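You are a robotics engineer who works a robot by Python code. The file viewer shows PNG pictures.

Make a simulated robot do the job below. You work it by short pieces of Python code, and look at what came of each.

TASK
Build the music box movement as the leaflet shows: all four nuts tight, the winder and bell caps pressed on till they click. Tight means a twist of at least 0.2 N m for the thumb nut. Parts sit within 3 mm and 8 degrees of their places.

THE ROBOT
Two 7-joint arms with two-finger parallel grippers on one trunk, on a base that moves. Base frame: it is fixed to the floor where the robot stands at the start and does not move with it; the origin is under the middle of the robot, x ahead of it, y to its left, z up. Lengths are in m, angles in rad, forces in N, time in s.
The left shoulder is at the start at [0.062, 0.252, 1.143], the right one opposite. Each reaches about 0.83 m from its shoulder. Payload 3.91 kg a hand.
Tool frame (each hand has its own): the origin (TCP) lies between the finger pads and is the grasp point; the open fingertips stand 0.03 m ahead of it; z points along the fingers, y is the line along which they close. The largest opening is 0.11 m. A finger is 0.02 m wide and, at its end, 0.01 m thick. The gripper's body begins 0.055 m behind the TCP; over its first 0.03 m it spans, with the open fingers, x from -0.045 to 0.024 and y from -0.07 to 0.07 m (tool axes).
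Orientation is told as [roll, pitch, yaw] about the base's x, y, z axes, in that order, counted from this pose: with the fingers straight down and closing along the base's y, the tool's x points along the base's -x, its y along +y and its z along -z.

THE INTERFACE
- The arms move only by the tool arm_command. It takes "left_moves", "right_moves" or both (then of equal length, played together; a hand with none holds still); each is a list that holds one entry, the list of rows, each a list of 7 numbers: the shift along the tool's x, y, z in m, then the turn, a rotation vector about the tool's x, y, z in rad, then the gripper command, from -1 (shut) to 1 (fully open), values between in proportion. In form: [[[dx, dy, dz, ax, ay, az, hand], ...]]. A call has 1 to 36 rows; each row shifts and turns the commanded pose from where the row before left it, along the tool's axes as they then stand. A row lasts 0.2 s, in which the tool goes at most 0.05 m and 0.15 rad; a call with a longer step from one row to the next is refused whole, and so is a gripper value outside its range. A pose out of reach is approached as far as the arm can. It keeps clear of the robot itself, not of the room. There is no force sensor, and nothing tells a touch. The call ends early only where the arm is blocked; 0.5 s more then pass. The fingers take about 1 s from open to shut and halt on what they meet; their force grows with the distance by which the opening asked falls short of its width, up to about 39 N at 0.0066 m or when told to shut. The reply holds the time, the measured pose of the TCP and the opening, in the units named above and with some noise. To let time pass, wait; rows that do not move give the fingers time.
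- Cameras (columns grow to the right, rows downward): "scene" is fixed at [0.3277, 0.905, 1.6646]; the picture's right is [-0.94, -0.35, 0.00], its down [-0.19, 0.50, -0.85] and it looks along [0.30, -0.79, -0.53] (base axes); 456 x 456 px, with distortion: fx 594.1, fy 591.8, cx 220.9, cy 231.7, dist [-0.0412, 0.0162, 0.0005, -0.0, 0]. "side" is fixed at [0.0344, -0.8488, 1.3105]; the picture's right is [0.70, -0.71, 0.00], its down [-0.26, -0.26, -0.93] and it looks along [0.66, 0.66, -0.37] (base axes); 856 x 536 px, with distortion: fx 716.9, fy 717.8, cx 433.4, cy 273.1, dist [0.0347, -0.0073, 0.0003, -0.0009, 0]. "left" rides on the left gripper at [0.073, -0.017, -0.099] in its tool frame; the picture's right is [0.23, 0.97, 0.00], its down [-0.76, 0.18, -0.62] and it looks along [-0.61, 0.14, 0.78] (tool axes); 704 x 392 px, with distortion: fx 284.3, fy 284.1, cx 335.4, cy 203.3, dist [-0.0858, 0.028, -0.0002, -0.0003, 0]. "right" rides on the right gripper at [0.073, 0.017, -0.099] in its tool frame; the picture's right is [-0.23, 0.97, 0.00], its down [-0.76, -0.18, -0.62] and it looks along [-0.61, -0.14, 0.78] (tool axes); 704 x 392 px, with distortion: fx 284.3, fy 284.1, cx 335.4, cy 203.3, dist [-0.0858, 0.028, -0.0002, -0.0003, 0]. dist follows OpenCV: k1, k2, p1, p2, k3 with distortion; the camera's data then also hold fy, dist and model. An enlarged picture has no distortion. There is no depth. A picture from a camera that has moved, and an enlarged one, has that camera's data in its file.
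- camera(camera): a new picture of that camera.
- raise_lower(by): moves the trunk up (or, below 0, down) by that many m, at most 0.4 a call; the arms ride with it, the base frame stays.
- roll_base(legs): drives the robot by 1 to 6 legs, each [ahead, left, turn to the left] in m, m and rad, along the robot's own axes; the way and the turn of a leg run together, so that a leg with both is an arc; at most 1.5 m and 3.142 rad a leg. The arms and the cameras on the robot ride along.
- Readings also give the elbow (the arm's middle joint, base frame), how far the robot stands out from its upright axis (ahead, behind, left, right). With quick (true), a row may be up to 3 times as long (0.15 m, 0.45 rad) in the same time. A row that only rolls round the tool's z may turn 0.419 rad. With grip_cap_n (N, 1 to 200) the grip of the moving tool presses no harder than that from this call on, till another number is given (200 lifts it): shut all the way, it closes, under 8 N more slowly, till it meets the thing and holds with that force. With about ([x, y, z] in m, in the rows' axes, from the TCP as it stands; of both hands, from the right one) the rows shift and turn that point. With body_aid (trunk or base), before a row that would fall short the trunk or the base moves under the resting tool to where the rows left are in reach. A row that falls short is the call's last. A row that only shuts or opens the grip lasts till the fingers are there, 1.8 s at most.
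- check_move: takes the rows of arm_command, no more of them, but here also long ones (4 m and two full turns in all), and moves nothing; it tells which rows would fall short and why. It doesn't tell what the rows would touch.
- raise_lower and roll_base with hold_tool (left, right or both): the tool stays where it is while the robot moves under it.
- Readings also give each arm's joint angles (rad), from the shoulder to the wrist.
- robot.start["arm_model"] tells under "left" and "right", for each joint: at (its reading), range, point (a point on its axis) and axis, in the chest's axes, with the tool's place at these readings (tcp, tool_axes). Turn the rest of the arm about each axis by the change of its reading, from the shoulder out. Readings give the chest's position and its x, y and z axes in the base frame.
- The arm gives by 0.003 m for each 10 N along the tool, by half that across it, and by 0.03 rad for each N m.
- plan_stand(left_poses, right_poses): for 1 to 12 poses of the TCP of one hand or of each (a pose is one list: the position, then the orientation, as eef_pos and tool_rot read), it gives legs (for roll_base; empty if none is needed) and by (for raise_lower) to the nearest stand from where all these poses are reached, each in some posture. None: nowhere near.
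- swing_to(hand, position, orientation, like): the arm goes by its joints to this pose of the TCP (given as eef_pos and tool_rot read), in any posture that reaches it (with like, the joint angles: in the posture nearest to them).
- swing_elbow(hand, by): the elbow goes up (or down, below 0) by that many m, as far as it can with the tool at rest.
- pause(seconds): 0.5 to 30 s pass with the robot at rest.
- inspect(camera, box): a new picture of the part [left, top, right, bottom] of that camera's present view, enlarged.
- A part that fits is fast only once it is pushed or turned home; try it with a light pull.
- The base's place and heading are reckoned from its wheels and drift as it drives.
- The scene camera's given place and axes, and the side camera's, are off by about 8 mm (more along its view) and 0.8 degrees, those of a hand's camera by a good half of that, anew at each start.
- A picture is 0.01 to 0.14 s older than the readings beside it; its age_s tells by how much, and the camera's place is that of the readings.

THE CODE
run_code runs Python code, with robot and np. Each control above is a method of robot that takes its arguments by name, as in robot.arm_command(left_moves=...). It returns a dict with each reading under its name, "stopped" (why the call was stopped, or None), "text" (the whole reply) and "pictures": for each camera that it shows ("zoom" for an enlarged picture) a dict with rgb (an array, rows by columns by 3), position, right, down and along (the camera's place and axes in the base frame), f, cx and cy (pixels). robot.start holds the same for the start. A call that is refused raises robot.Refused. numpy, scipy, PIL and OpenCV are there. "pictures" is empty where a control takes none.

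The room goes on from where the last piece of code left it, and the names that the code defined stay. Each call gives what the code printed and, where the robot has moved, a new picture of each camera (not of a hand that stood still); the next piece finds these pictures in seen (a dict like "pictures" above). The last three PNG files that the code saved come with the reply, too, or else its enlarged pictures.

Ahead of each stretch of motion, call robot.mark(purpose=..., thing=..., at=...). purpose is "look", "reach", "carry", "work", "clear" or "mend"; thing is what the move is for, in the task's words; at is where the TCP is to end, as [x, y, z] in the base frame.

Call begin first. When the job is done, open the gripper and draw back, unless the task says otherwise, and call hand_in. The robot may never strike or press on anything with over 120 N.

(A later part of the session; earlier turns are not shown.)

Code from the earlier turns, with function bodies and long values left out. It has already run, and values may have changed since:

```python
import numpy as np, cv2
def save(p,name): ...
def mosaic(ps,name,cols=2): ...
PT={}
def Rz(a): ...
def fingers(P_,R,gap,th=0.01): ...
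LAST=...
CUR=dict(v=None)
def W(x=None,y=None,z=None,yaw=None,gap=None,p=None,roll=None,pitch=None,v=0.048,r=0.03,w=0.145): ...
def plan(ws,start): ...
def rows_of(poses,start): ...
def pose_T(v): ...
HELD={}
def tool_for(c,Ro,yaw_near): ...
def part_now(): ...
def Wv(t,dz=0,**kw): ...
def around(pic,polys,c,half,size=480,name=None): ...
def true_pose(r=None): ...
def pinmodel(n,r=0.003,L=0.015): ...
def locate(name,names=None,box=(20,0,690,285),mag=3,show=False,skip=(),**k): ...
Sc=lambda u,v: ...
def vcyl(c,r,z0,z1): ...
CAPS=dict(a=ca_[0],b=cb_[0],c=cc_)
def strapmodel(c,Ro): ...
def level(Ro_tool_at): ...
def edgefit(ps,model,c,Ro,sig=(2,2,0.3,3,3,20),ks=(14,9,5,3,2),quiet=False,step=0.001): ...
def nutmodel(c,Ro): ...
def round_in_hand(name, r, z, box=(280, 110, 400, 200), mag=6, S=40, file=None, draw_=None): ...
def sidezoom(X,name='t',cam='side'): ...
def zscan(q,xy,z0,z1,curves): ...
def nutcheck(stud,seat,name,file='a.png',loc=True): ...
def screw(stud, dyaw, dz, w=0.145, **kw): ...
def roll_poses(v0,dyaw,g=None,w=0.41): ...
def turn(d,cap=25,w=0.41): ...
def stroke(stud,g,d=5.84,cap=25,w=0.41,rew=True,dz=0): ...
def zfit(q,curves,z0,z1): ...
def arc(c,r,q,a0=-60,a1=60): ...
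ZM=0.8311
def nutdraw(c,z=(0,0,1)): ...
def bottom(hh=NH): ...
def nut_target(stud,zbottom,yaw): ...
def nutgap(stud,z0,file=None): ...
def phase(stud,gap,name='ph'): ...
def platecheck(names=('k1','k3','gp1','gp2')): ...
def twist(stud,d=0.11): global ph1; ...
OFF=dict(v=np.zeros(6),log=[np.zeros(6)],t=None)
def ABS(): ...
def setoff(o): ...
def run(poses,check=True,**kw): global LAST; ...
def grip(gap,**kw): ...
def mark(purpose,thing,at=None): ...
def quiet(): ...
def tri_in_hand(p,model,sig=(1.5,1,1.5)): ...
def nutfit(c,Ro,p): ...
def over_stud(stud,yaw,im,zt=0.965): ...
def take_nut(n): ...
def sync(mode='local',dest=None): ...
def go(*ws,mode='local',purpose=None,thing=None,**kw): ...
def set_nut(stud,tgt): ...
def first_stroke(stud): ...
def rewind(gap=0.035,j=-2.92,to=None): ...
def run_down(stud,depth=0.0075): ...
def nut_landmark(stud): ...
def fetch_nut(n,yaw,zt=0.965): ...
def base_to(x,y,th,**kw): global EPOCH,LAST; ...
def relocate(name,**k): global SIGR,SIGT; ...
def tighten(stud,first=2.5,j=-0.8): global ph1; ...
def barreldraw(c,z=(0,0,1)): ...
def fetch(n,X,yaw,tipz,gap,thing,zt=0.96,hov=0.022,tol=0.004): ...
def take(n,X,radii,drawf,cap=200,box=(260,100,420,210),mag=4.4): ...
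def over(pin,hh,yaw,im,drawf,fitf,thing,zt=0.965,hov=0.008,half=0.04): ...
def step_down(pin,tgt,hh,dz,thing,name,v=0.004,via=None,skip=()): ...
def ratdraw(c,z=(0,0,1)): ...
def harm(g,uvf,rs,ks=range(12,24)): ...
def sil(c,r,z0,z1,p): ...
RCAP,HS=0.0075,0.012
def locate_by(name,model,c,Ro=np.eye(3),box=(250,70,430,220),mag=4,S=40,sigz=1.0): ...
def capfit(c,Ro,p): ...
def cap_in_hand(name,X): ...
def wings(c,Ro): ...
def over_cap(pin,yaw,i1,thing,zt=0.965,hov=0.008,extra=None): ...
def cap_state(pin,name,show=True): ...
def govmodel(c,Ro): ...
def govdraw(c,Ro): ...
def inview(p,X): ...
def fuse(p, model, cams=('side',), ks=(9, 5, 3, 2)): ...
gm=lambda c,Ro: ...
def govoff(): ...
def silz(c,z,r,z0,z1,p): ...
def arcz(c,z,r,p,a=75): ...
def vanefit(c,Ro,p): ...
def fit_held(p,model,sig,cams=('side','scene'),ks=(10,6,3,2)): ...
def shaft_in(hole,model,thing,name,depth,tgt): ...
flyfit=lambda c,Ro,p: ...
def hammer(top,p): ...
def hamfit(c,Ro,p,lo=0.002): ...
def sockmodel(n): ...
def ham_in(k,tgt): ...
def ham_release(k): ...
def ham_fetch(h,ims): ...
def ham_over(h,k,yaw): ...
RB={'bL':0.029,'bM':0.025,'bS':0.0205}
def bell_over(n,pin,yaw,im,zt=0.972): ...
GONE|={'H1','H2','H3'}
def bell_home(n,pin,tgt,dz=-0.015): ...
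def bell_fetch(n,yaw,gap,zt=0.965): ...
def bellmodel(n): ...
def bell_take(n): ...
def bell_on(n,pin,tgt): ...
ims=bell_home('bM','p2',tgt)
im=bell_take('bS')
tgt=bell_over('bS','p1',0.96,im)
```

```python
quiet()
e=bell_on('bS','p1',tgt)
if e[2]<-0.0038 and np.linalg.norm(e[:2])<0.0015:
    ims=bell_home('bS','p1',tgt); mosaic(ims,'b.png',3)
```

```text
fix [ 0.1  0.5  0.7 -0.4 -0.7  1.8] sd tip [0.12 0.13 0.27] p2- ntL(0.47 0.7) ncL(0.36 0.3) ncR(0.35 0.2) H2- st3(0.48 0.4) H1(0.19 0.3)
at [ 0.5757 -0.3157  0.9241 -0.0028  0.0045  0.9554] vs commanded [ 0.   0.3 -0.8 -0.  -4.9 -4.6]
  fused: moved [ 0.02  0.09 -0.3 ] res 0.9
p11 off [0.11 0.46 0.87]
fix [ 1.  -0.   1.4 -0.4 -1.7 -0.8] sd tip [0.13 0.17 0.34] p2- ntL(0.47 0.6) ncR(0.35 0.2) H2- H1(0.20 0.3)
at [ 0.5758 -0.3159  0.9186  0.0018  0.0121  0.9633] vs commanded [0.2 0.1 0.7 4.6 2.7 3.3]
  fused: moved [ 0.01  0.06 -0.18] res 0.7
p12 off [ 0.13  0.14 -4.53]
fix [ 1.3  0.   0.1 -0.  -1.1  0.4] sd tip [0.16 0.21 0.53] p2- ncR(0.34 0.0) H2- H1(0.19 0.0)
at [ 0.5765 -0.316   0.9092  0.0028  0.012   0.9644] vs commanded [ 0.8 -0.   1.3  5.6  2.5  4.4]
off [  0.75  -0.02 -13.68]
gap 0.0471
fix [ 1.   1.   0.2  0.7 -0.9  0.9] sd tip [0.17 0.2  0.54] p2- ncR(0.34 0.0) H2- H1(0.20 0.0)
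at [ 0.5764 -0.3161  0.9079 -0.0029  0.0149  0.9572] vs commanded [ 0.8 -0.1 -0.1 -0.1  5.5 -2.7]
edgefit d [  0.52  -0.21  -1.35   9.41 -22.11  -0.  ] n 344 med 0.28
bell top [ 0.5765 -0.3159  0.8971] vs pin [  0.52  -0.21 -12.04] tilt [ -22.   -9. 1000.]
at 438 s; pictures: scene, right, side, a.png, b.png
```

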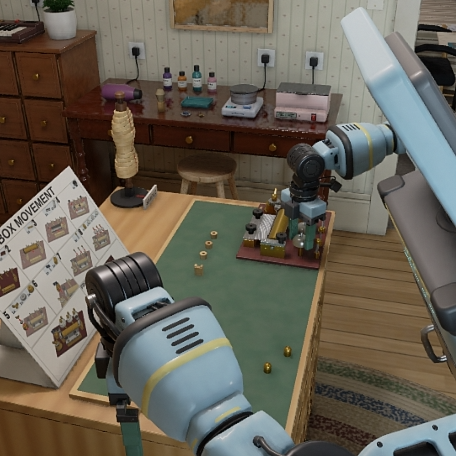

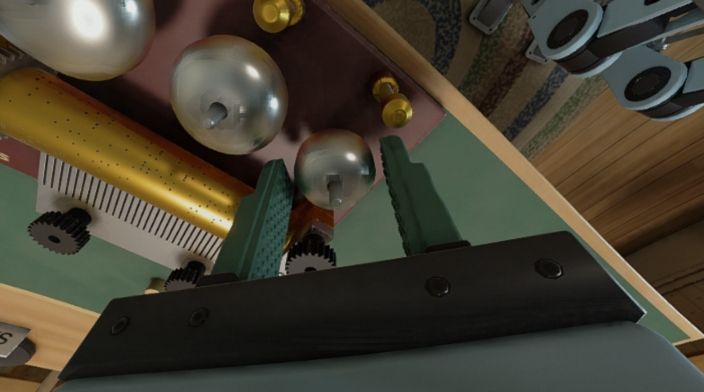

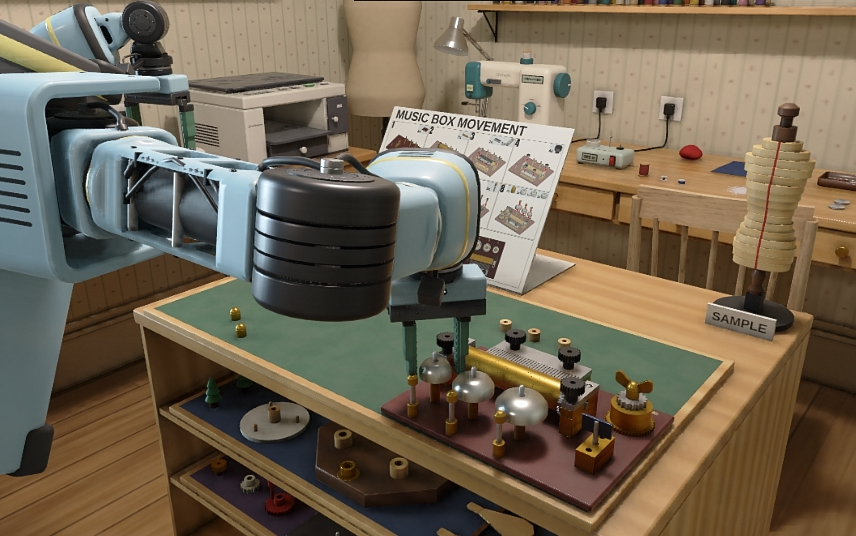

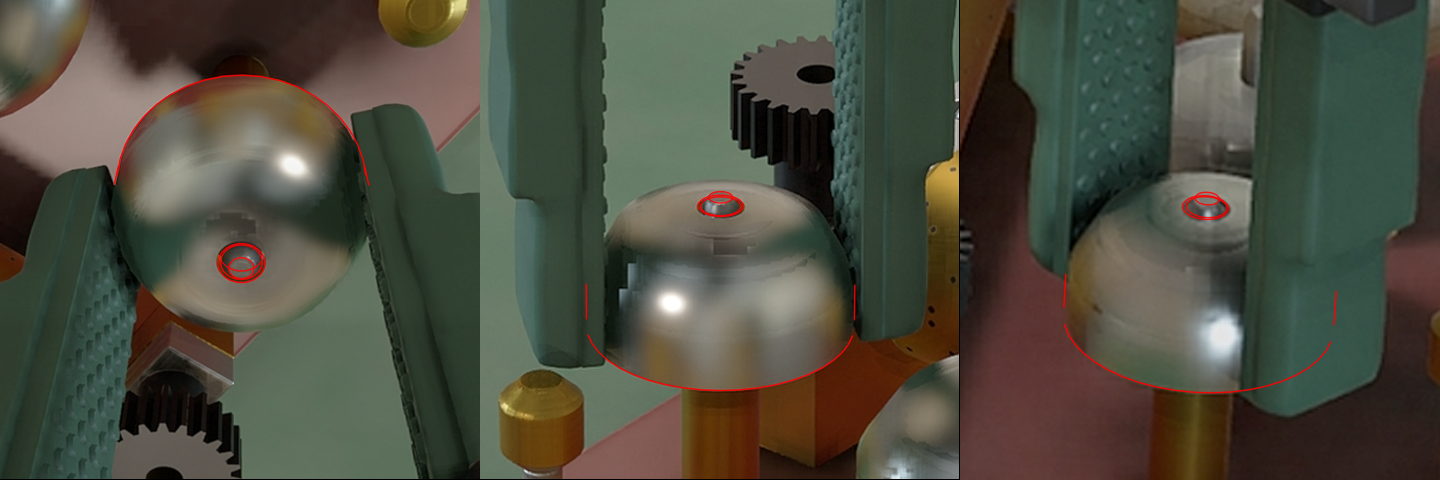

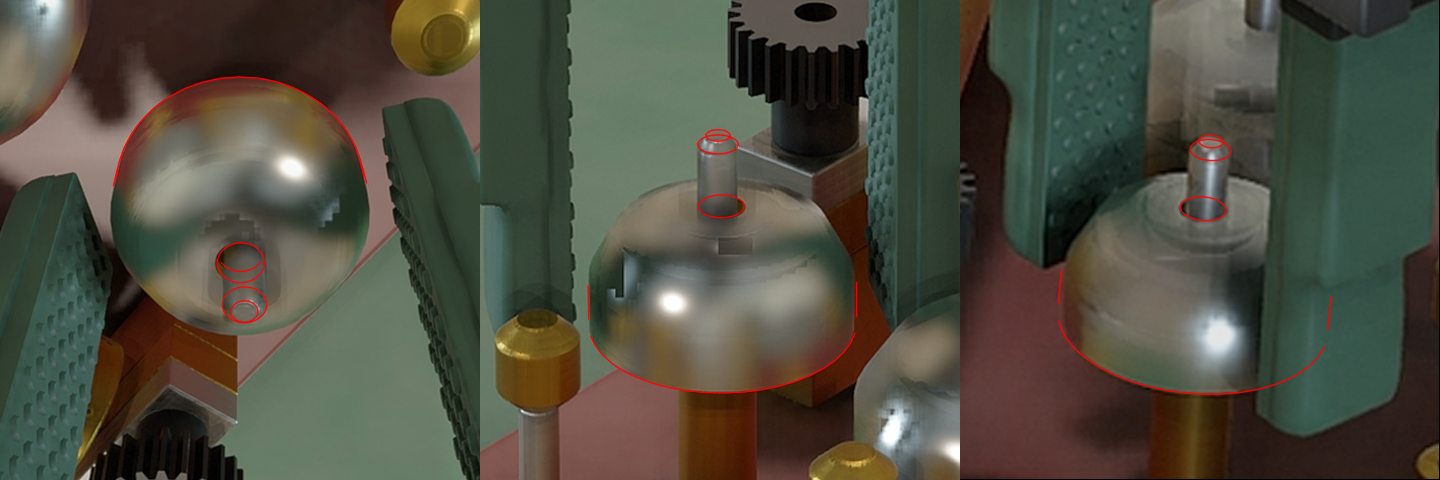

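```python
quiet()
print(RCAP,HS,CAPS, LAST['right_joint angles'])
def tryplan(ws,start=None):
    poses=plan(ws,CUR['v']); o=np.r_[OFF['v'],0]; rows=rows_of(poses[:36]-o,CUR['v']-o)
    c=robot.check_move(right_moves=[rows]); print(len(poses),c['text'][:600])
for n in 'cb':
    X=CAPS[n]
    tryplan([W(z=0.965,r=0.025),W(x=0.585,y=-0.11,z=0.955,r=0.08,gap=0.04),W(p=X,z=0.92,yaw=0.93,roll=0,pitch=0,gap=0.03,r=0.03),W(z=ZM+0.033,v=0.03)])
print(robot.start['arm_model']['right'])
ims=[]
for n in 'abc':
    for cam in ('side','scene'):
        q=sidezoom(CAPS[n]+[0,0,.01],cam=cam); ims.append(around(q,capfit(np.array(CAPS[n]),np.eye(3),q),CAPS[n]+[0,0,.01],0.02,260))
mosaic(ims,'a.png',6)
```

```text
0.0075 0.012 {'a': array([0.7121, 0.2381, 0.8312]), 'b': array([0.5416, 0.0866, 0.8311]), 'c': array([0.5166, 0.0293, 0.8311])} [1.953, 1.943, -1.693, 2.211, 1.471, -1.422, -0.333]
12 every row is in reach
13 every row is in reach
{'at': [2.39861, -0.1323, 1.20637, 1.83294, 1.09101, 1.84394, 1.30341], 'range': [[-1.15192, 2.96706], [-0.40143, 2.56563], [-2.56563, 2.56563], [0.03491, 2.51327], [-2.86234, 2.86234], [-2.00713, 2.00713], [-3.00197, 3.00197]], 'point': [[0.02, -0.182, 0.0], [0.02, -0.252, 0.0], [0.087, -0.2388, 0.0729], [0.2378, -0.2359, 0.2529], [0.2218, -0.3306, 0.2895], [0.1493, -0.5246, 0.3169], [0.1736, -0.5246, 0.2676]], 'axis': [[0.0, -1.0, 0.0], [0.7364, 0.0, -0.6765], [0.6706, 0.1319, 0.73], [0.7199, -0.3532, -0.5975], [-0.3468, -0.9287, 0.1313], [0.8657, -0.263, 0.4259], [0.4412, -0.0011, -0.8974]], 'slides': [False, False, False, False, False, False, False], 'tcp': [0.2332, -0.5248, 0.1464], 'tool_axes': [[-0.8974, -0.0012, -0.4412], [-0.0006, 1.0, -0.0015], [0.4412, -0.0011, -0.8974]]}
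at 438 s; pictures: scene, side, a.png
```

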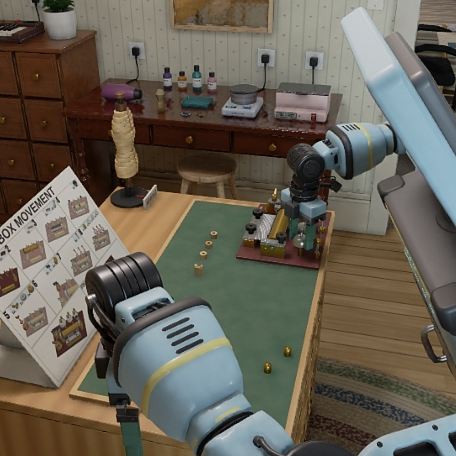

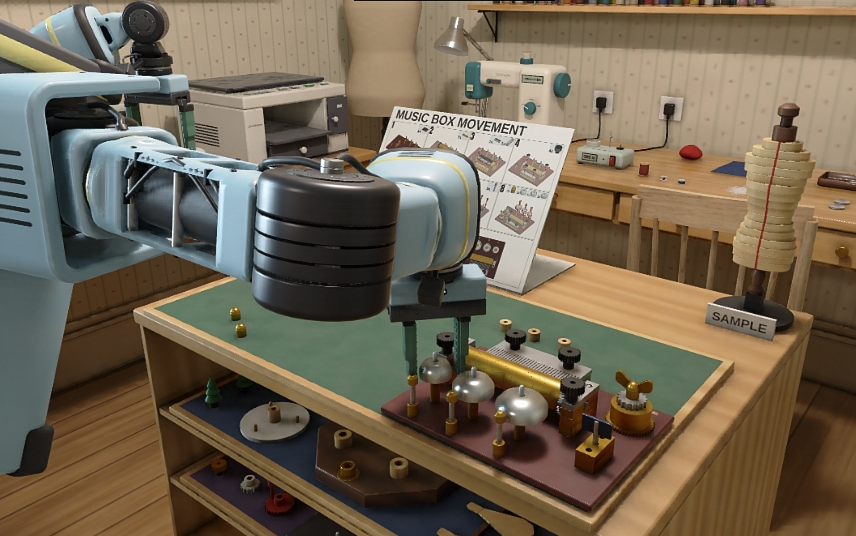

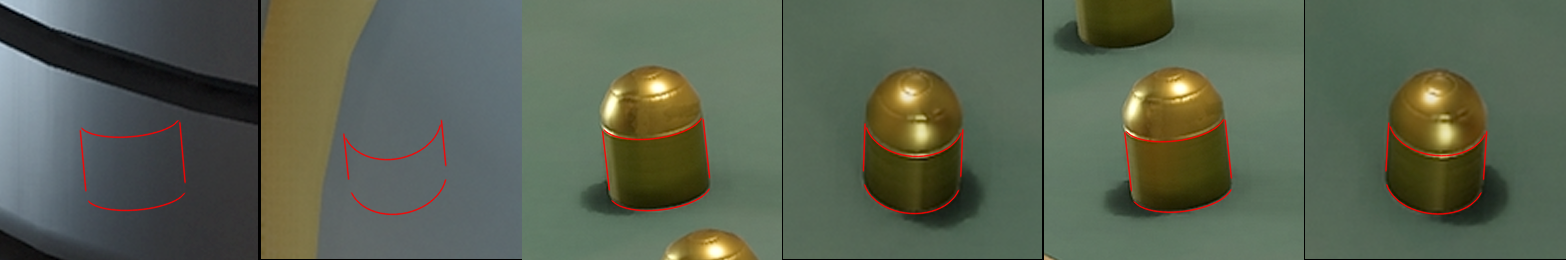

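```python
quiet()
def cap_fetch(n,yaw,via,zt=0.965,gap=0.030):
    X=np.array(CAPS[n]); z=ZM+0.003+0.03
    ws=[W(z=zt,r=0.02)]+([W(x=via[0],y=via[1],z=zt-0.008,r=0.08)] if via else [])+[W(p=X,z=0.925,yaw=yaw,roll=0,pitch=0,gap=gap,r=0.03),W(z=z+0.024,v=0.03)]
    go(*ws,mode='mean',purpose='reach',thing='bell cap')
    pa=locate_by('cap'+n+'a',capfit,X,box=(270,70,410,180),mag=5,S=45); ia=around(pa,capfit(X,np.eye(3),pa),X+[0,0,0.01],0.025,400)
    assert np.linalg.norm(true_pose()[:2]-X[:2])<0.006
    go(W(p=X,z=z,yaw=yaw,roll=0,pitch=0,v=0.015),purpose='reach',thing='bell cap')
    p=locate_by('cap'+n+'b',capfit,X,box=(270,110,410,215),mag=5,S=30)
    P_,R=pose_T(true_pose()); Q=[sidezoom(X+[0,0,0.01]),sidezoom(X+[0,0,0.01],cam='scene')]
    mosaic([ia]+[around(k,capfit(X,np.eye(3),k)+fingers(P_,R,gap),X+[0,0,0.01],0.03,400) for k in [p]+Q],'a.png',4); print(LAST['right_joint angles'])
cap_fetch('c',0.93,(0.585,-0.11))
```

```text
by part: fix [ 0.2 -0.8 -0.2] score 0.25 vs commanded [-0.2 -0.3 -1.1  2.   4.4  3.2]
by part: fix [1.1 0.8 0.2] score 0.28 vs commanded [ 0.6 -0.2  0.1  0.   4.8  3.3]
[1.806, 0.846, -1.703, 2.386, 1.262, -1.478, 0.979]
at 442 s; pictures: scene, right, side, a.png
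```

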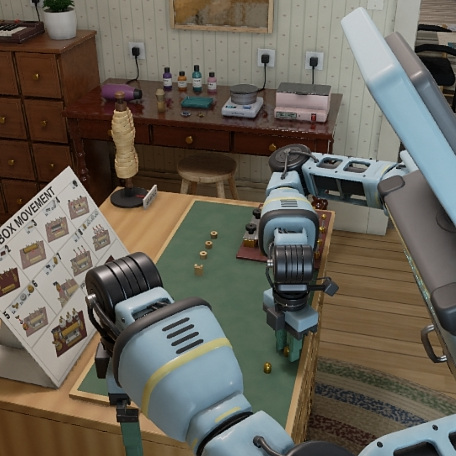

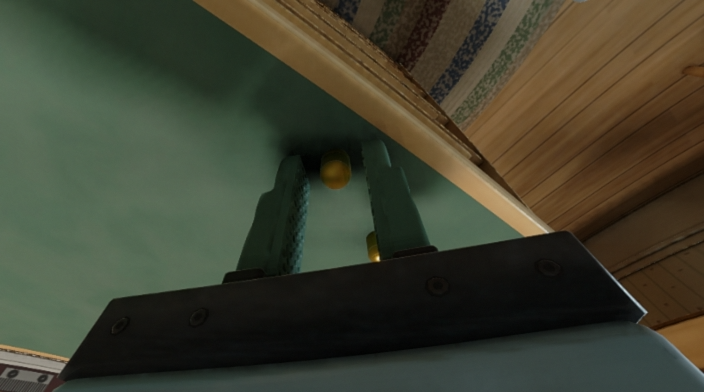

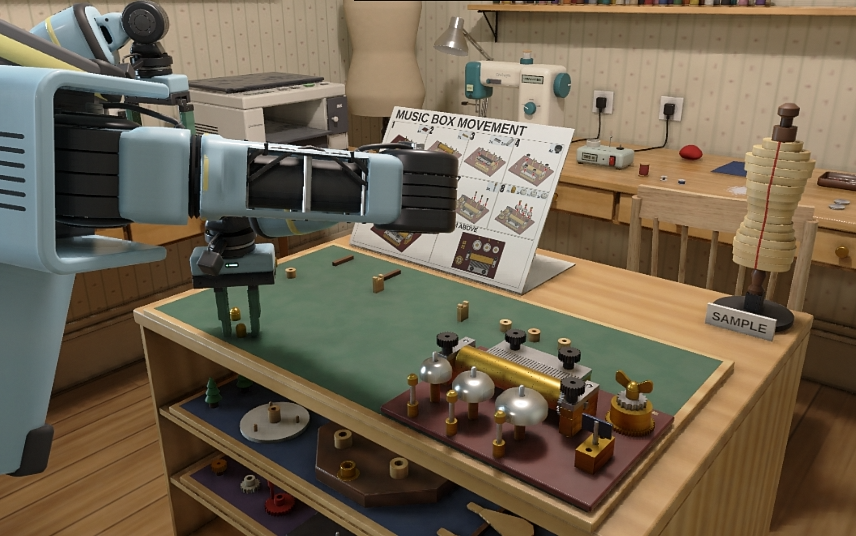

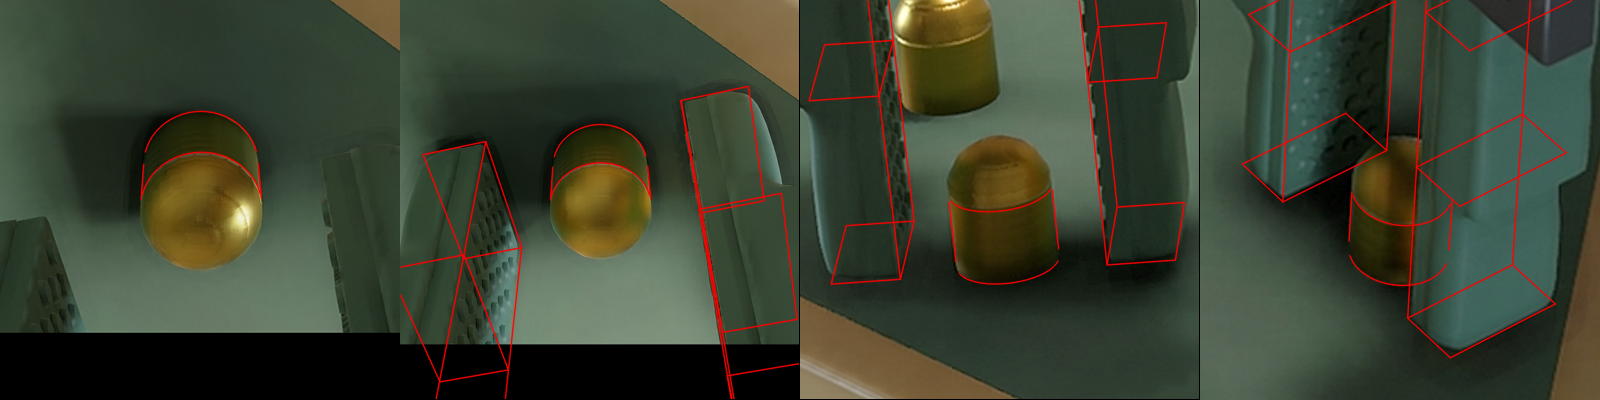

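```python
quiet()
def cap_over(n,pin,yaw,via,zt=0.968):
    X=np.array(CAPS[n]); p0,c=cap_in_hand('t',X); i1=around(p0,capfit(c,np.eye(3),p0),c+[0,0,0.008],0.02,400)
    T_=lambda: tool_for(PT[pin],Rz(yaw),yaw); tgt=T_()
    ws=[W(z=0.90,r=0.015)]+[W(x=via[0],y=via[1],z=zt,yaw=yaw,r=0.08)]+[Wv(tgt,zt-tgt[2],r=0.015),Wv(tgt,0.008,v=0.02)]
    go(*ws,mode='mean',purpose='carry',thing='bell cap')
    p=locate('c'+pin+'a',skip=(pin,)); Q=fit_held(p,capfit,(1.,1.,.7,.01,.01,.01),cams=('side','scene'),ks=(8,5,3,2)); c,Ro=part_now(); print('off',((c-PT[pin])*1000).round(2),'q',LAST['right_joint angles'])
    mosaic([i1]+[around(k,capfit(c,Ro,k)+pinmodel(pin),c+[0,0,0.002],0.024,400) for k in[p]+Q],'a.png',4); return T_()
tgt=cap_over('c','p3',0.93,(0.59,-0.11)); print(tgt)
```

```text
gap 0.0141
held at [ 0.   0.6 33.1]
edgefit d [ 0.33  0.16  0.   -0.    0.   -0.  ] n 60 med 0.38
in hand [-0.31 -0.16 33.06]
fix [ 0.7 -0.8  0.9  0.5  3.2  0.4] sd tip [0.22 0.16 0.22] uR(0.42 0.5) p2(0.31 3.0) ntR(0.36 0.5) H2(0.26 1.6) H1(0.21 0.2)
at [ 0.5865 -0.4388  0.9526  0.0018  0.0049  0.9256] vs commanded [ 0.3 -0.5  2.5  1.8  4.9 -4.4]
edgefit d [ 0.28  0.22 -0.96  0.   -0.    0.  ] n 127 med 0.41
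in hand [-0.66 -0.25 34.03] axis [   4.    3. 1000.]
off [ 0.48 -0.42  9.53] q [2.039, 2.046, -1.6, 1.887, 1.557, -1.566, -0.735]
[ 0.5859 -0.4384  0.9431  0.      0.      0.93  ]
at 446 s; pictures: scene, right, side, a.png
```

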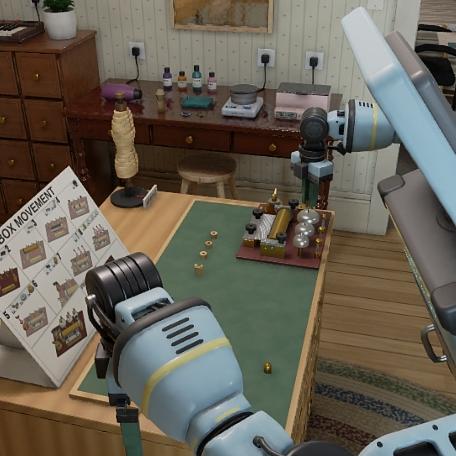

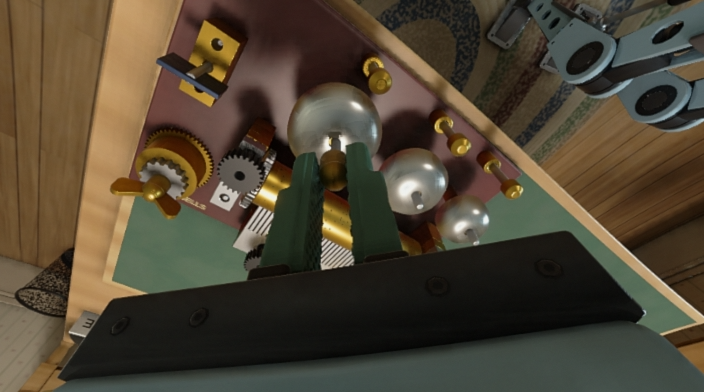

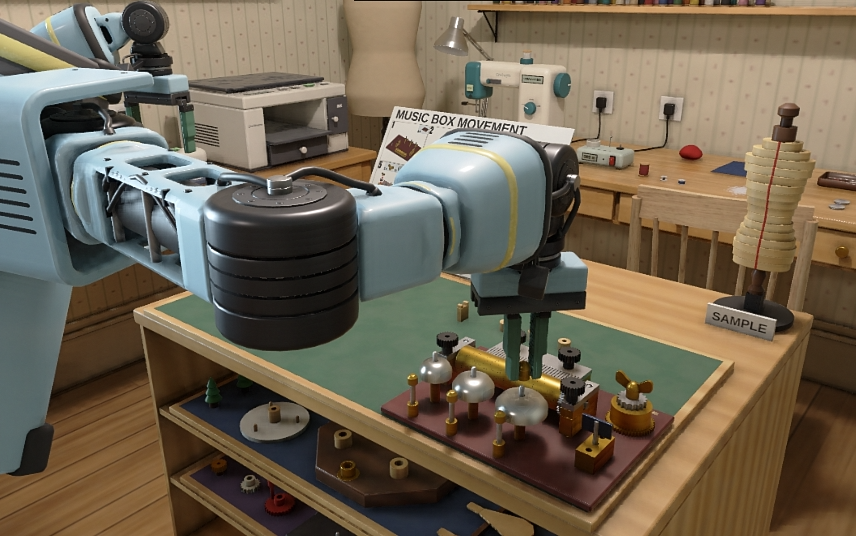

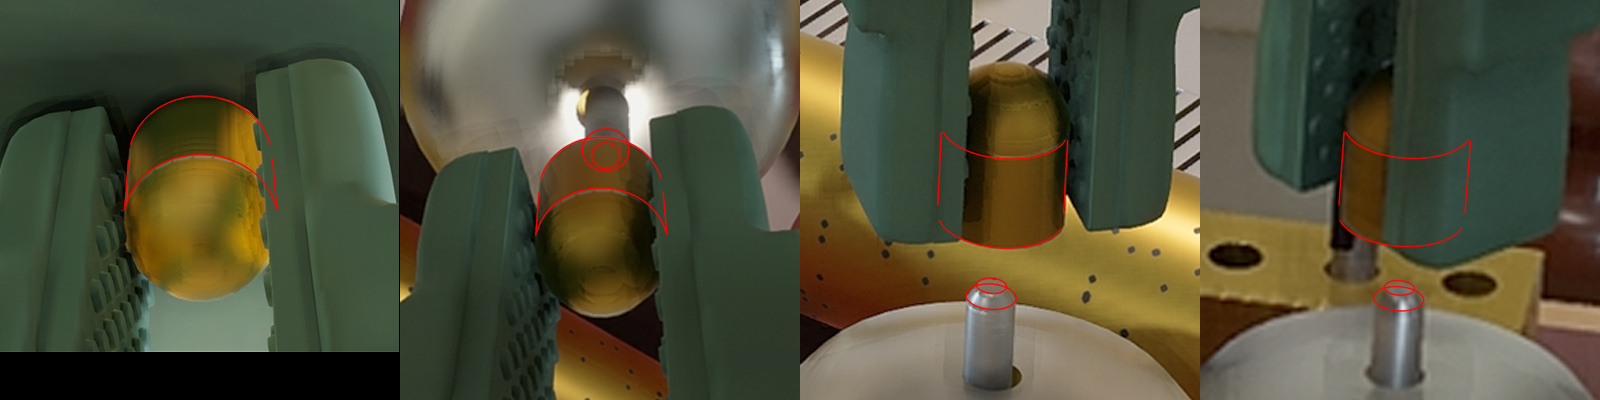

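```python
quiet()
GONE|={'p1','p2','p3'}
def capz(pin,z0):
    c=np.r_[PT[pin][:2],z0]; q=sidezoom(c+[0,0,0.006])
    c2,_=edgefit(q,lambda c,Ro,p:[arc(c,RCAP,p,-45,45),arc(c+[0,0,HS],RCAP,p,-45,45)],c,np.eye(3),sig=(.15,.15,4,.01,.01,.01),ks=(14,8,4,2),step=0.0004,quiet=True)
    return c2,q
def cap_look(pin,nm):
    p=locate(nm); c,Ro=part_now(); c2,q=capz(pin,max(c[2],PT[pin][2]-0.012))
    print(f"{nm}: commanded {(CUR['v'][2]-HELD['p'][2]-PT[pin][2])*1000:.2f} by hand",((c-PT[pin])*1000).round(2),f"side picture {(c2[2]-PT[pin][2])*1000:.2f} gap {LAST['right_finger_gap']}")
    return c-PT[pin],c2[2]-PT[pin][2],around(q,capfit(c2,np.eye(3),q),PT[pin]+[0,0,-0.003],0.02,400)
def cap_on(pin,tgt):
    go(Wv(tgt,0.002,v=0.006),purpose='carry',thing='bell cap'); p=locate('c'+pin+'1'); fuse(p,capfit,cams=('side','scene')); e=part_now()[0]-PT[pin]; print('off',(e*1000).round(2)); assert np.linalg.norm(e[:2])<0.002
    go(Wv(tgt,0.0003,v=0.002,r=0.0005),Wv(tgt,-0.006,v=0.003),purpose='carry',thing='bell cap'); e,z,im=cap_look(pin,'c'+pin+'2'); return e,z,im
e,z,im=cap_on('p3',tgt); save(im,'a.png')
```

```text
fix [ 0.4  0.2  1.5 -0.4 -0.4  0.2] sd tip [0.18 0.15 0.2 ] uR(0.40 0.4) ntR(0.35 0.7) H2(0.26 1.0) H1(0.20 0.7)
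at [ 0.5858 -0.4385  0.9447  0.0016  0.0056  0.9253] vs commanded [-0.1 -0.1 -0.3  1.6  5.6 -4.7]
  fused: moved [-0.21  0.19 -0.08] res 2.0
off [-0.46 -0.03  1.57]
fix [-0.1  0.5  0.7 -0.9  0.9  1.3] sd tip [0.17 0.13 0.19] uR(0.41 0.6) ntR(0.35 0.9) H2(0.24 1.0) H1(0.20 0.7)
at [ 0.5859 -0.4387  0.9361  0.0034  0.0042  0.9339] vs commanded [ 0.  -0.2 -1.   3.4  4.2  3.9]
cp32: commanded -6.00 by hand [-0.16 -0.27 -6.97] side picture -6.89 gap 0.0141
at 448 s; pictures: scene, right, side, a.png
```

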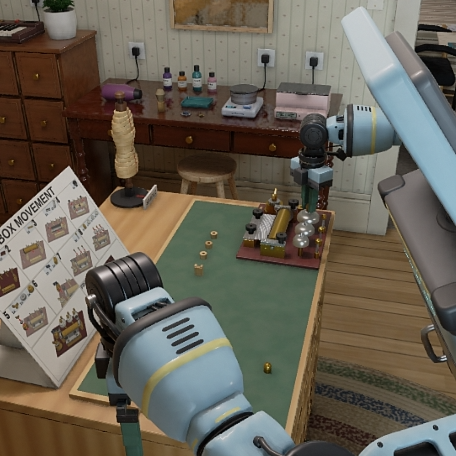

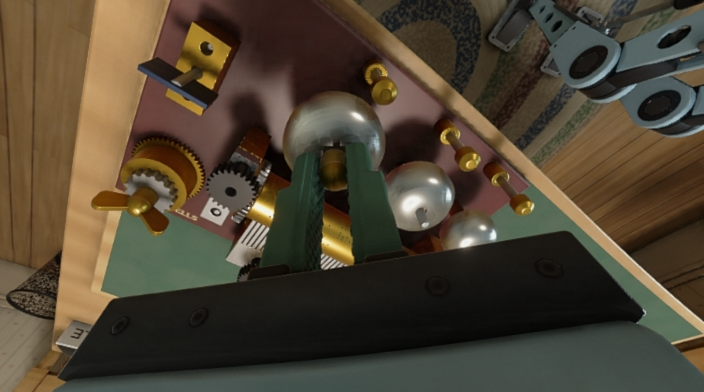

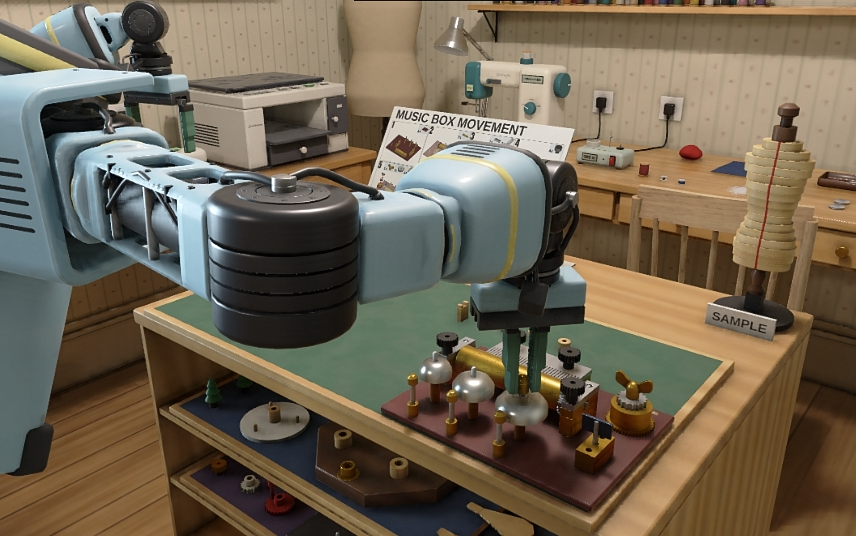

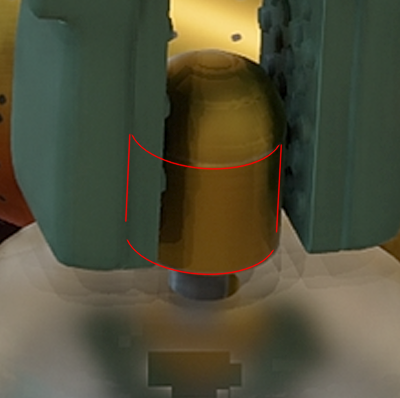

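```python
quiet()
def cap_press(pin,tgt,over_=0.0065):
    go(Wv(tgt,-0.011,v=0.003,r=0.0002),Wv(tgt,-0.012-over_,v=0.002),purpose='work',thing='bell cap'); return cap_look(pin,'c'+pin+'3')
e,z,im3=cap_press('p3',tgt); save(im3,'a.png')
```

```text
fix [ 0.9  0.9  0.9  1.8  1.3 -0.9] sd tip [0.16 0.13 0.17] uR(0.40 0.6) ntR(0.34 0.7) H2(0.24 0.8) H1(0.19 0.7)
at [ 0.5855 -0.4381  0.9314 -0.0052  0.0001  0.9239] vs commanded [-0.4  0.4  6.8 -5.2  0.1 -6.1]
cp33: commanded -18.50 by hand [ -0.24   0.24 -11.7 ] side picture -11.75 gap 0.0141
at 449 s; pictures: scene, right, side, a.png
```

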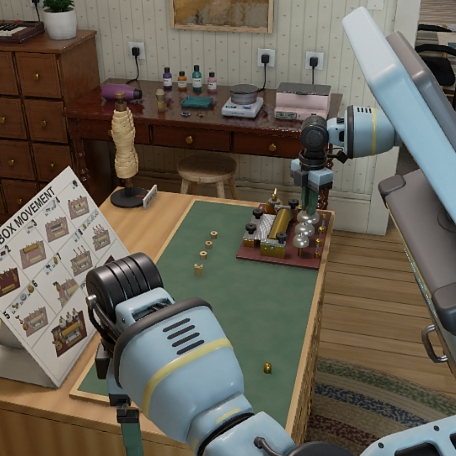

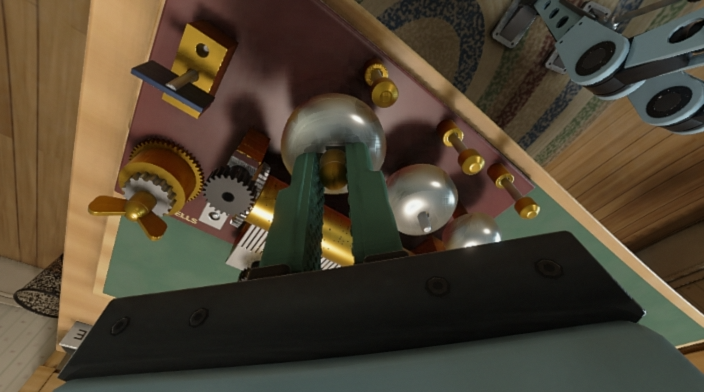

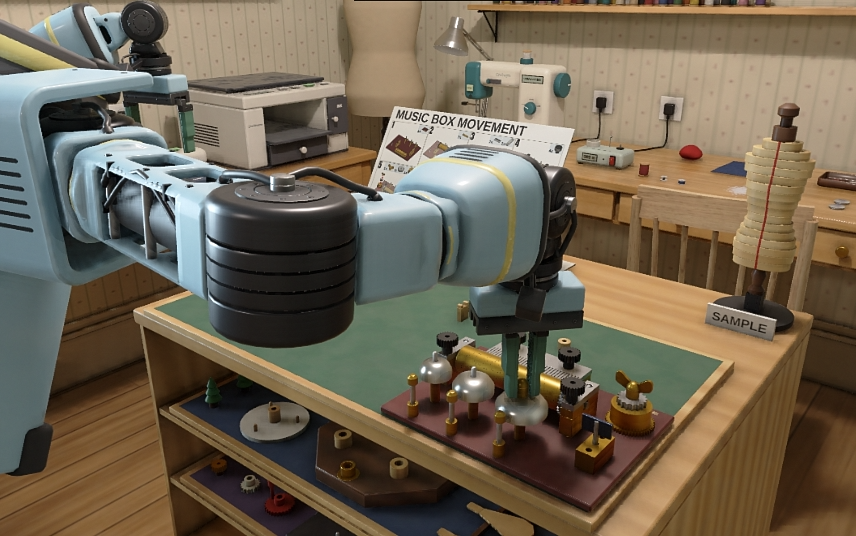

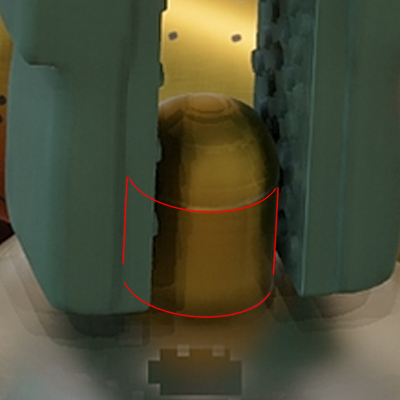

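```python
quiet()
def cap_pull(pin,tgt,z):
    go(Wv(tgt,z+0.0027,v=0.003),mode=None,purpose='work',thing='bell cap'); return cap_look(pin,'c'+pin+'4')
e4,z4,im4=cap_pull('p3',tgt,z); mosaic([im3,im4],'a.png',2)
```

```text
fix [ 0.3 -0.2  1.1 -0.9  1.2 -1.1] sd tip [0.16 0.13 0.18] uR(0.39 0.7) ntR(0.35 0.8) H2(0.24 0.8) H1(0.19 0.6)
at [ 0.5856 -0.4382  0.9313 -0.0026 -0.0001  0.9242] vs commanded [-0.3  0.3 -2.7 -2.6 -0.1 -5.8]
cp34: commanded -9.05 by hand [ -0.2    0.2  -11.74] side picture -11.70 gap 0.0141
at 450 s; pictures: scene, side, a.png
```

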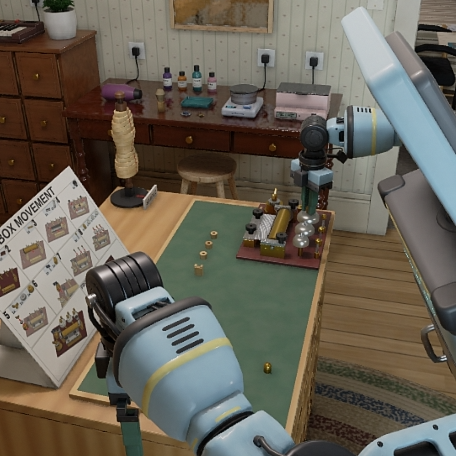

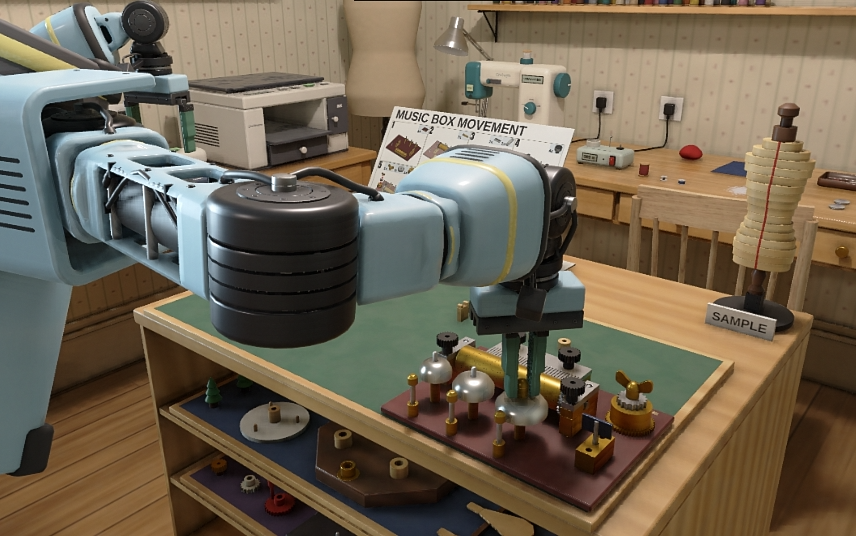

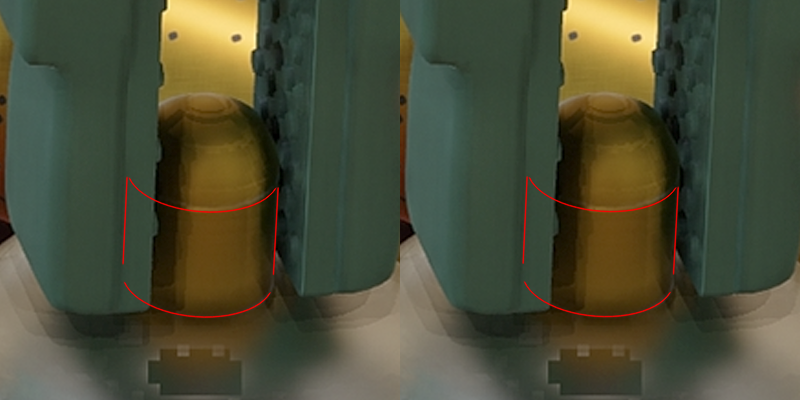

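```python
quiet()
def cap_release():
    mark('clear','bell cap',true_pose()[:3]); grip(0.027)
cap_release()
cap_fetch('b',0.93,(0.585,-0.11),zt=0.968)
```

```text
gap 0.027
by part: fix [ 0.8  0.4 -0.3] score 0.25 vs commanded [ 1.9 -1.5  0.  -0.2  2.3  0.6]
by part: fix [ 0.9  0.5 -0.4] score 0.27 vs commanded [-0.4  1.   0.2  0.4  4.4 -0.3]
[1.847, 0.667, -1.7, 2.197, 1.323, -1.461, 0.97]
at 455 s; pictures: scene, right, side, a.png
```

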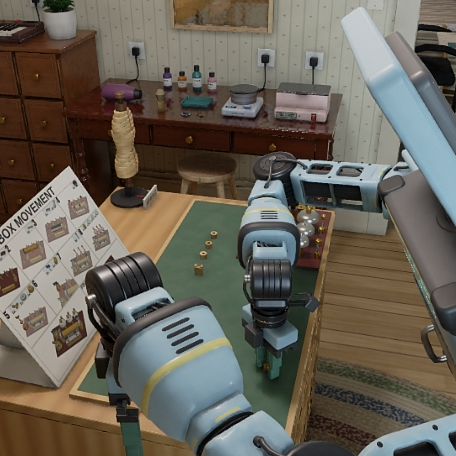

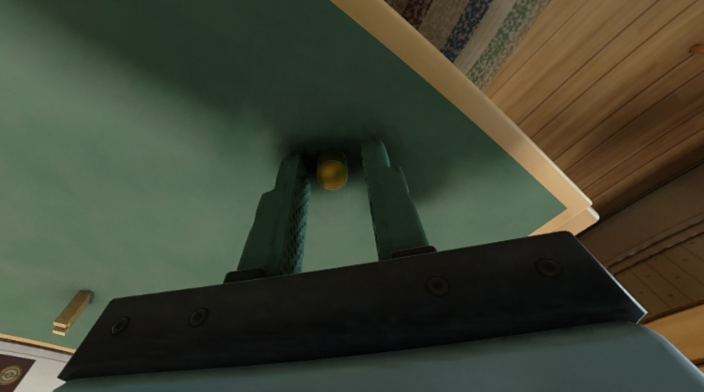

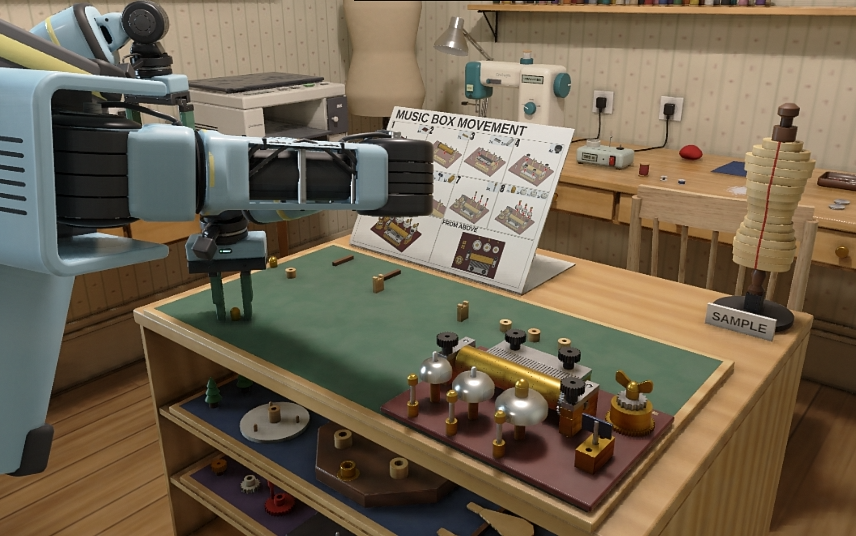

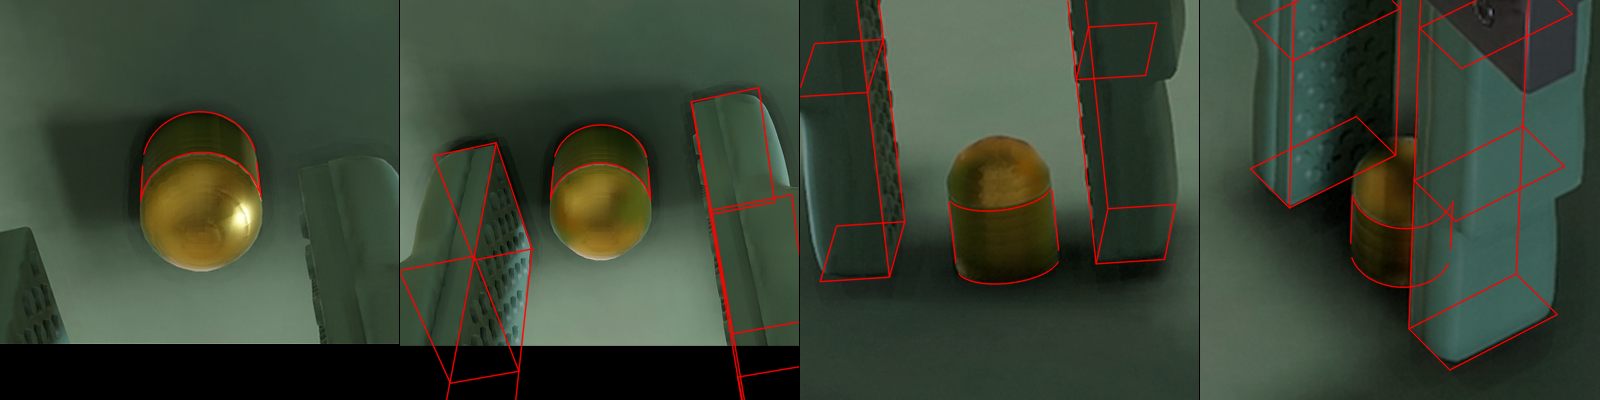

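```python
quiet()
tgt=cap_over('b','p2',0.93,(0.585,-0.11)); print(tgt)
```

```text
gap 0.0135
held at [ 0.5 -0.9 33.2]
edgefit d [ 0.05 -0.16  0.   -0.   -0.    0.  ] n 61 med 0.51
in hand [ 0.57 -0.13 33.16]
fix [0.6 0.5 1.4 3.6 3.5 0.1] sd tip [0.14 0.18 0.25] uR(0.38 0.9) ntR(0.27 0.6) ncR(0.39 0.3) H2(0.17 1.0) H1(0.24 1.4)
at [ 0.5807 -0.3739  0.9513  0.0042  0.0022  0.9327] vs commanded [-0.4 -1.   1.   4.2  2.2  2.7]
edgefit d [ 0.21  0.27 -1.09 -0.   -0.    0.  ] n 127 med 0.44
in hand [ 0.23 -0.15 34.25] axis [   5.   -1. 1000.]
off [-0.36 -0.72  7.9 ] q [2.056, 2.023, -1.628, 2.077, 1.545, -1.564, -0.527]
[ 0.5809 -0.3732  0.9434  0.      0.      0.93  ]
at 459 s; pictures: scene, right, side, a.png
```

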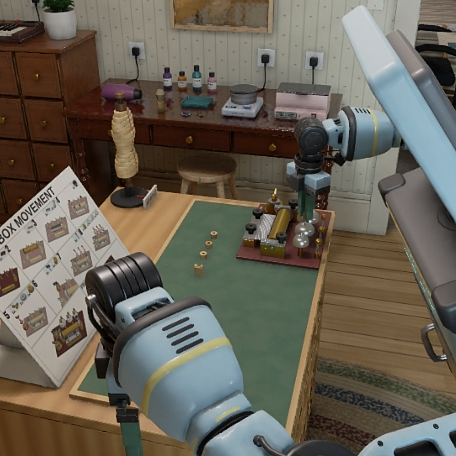

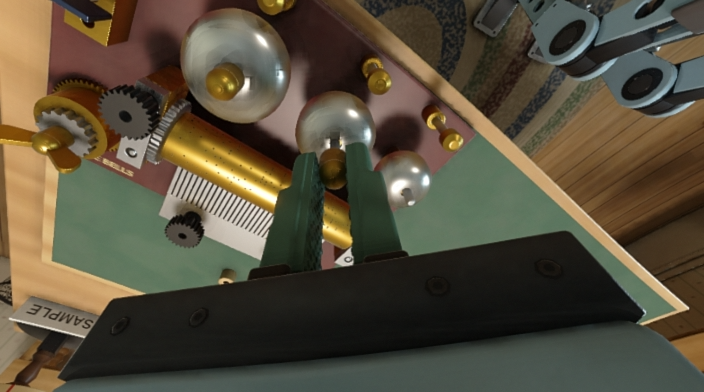

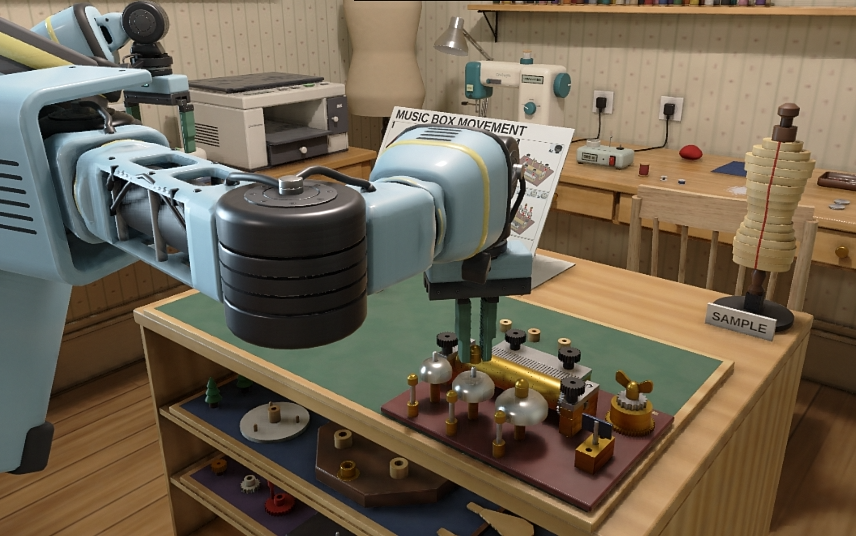

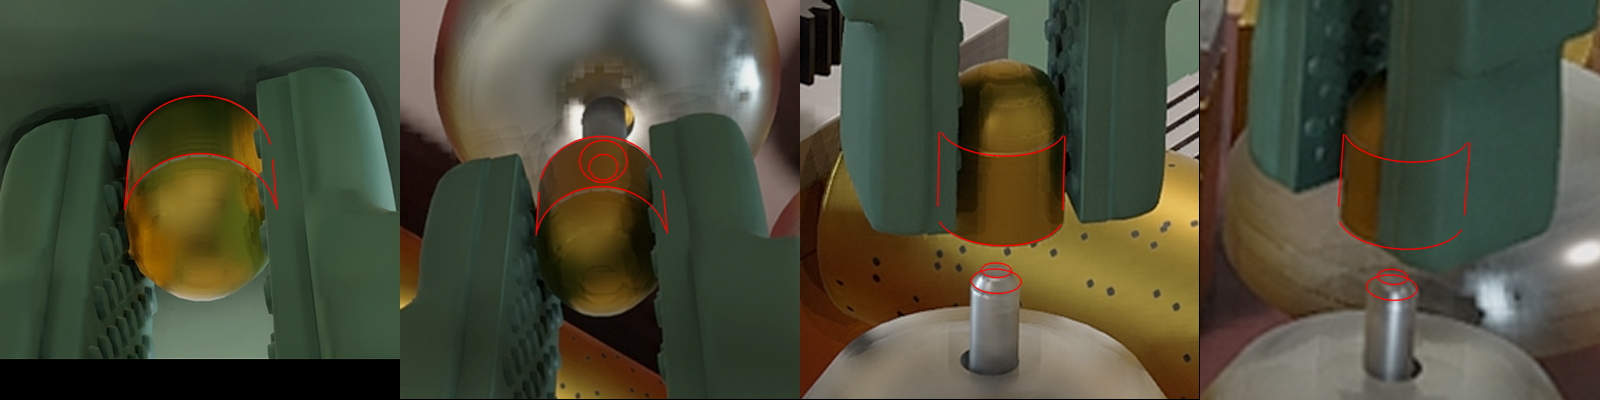

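```python
quiet()
e,z,im2=cap_on('p2',tgt); assert z<-0.0045
e,z,im3=cap_press('p2',tgt); ims=[im2,im3]
if z<-0.0112:
    e4,z4,im4=cap_pull('p2',tgt,z); ims.append(im4)
mosaic(ims,'a.png',3)
```

```text
fix [1.3 0.2 1.7 0.4 0.3 2.7] sd tip [0.13 0.16 0.24] uR(0.35 1.0) ntR(0.27 0.8) ncR(0.39 0.2) H2(0.18 1.1) H1(0.23 1.5)
at [ 0.5818 -0.373   0.9463  0.0029  0.0001  0.9329] vs commanded [0.9 0.2 0.9 2.9 0.1 2.9]
  fused: moved [-0.04  0.01  0.01] res 1.2
off [0.73 0.27 2.87]
fix [ 1.6 -0.3  1.2  2.6  1.8  2.2] sd tip [0.11 0.14 0.21] uR(0.36 0.9) ntR(0.26 0.8) ncR(0.37 0.1) H2(0.19 1.1) H1(0.23 1.1)
at [ 0.5812 -0.3723  0.9363  0.0002  0.0044  0.9238] vs commanded [ 0.2  0.9 -1.1  0.2  4.4 -6.2]
cp22: commanded -6.00 by hand [ 0.13  0.78 -7.06] side picture -6.74 gap 0.0135
fix [ 1.2 -0.4 -0.5  5.6  1.6  1.8] sd tip [0.11 0.13 0.19] uR(0.35 0.7) ntR(0.25 0.6) ncR(0.38 0.3) H2(0.19 1.1) H1(0.23 0.9)
at [ 0.581  -0.3729  0.9316 -0.0007  0.0013  0.9326] vs commanded [ 0.1  0.3  6.7 -0.7  1.3  2.6]
cp23: commanded -18.50 by hand [  0.1    0.24 -11.81] side picture -11.71 gap 0.0135
fix [ 0.2 -0.2  0.5  3.8  1.7  2. ] sd tip [0.11 0.13 0.2 ] uR(0.35 1.0) ntR(0.26 0.8) ncR(0.38 0.3) H2(0.19 1.0) H1(0.23 1.0)
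at [ 0.5811 -0.3729  0.9315  0.0011  0.0016  0.9336] vs commanded [ 0.2  0.3 -2.9  1.1  1.6  3.6]
cp24: commanded -9.01 by hand [  0.11   0.23 -11.87] side picture -11.80 gap 0.0135
at 463 s; pictures: scene, right, side, a.png
```

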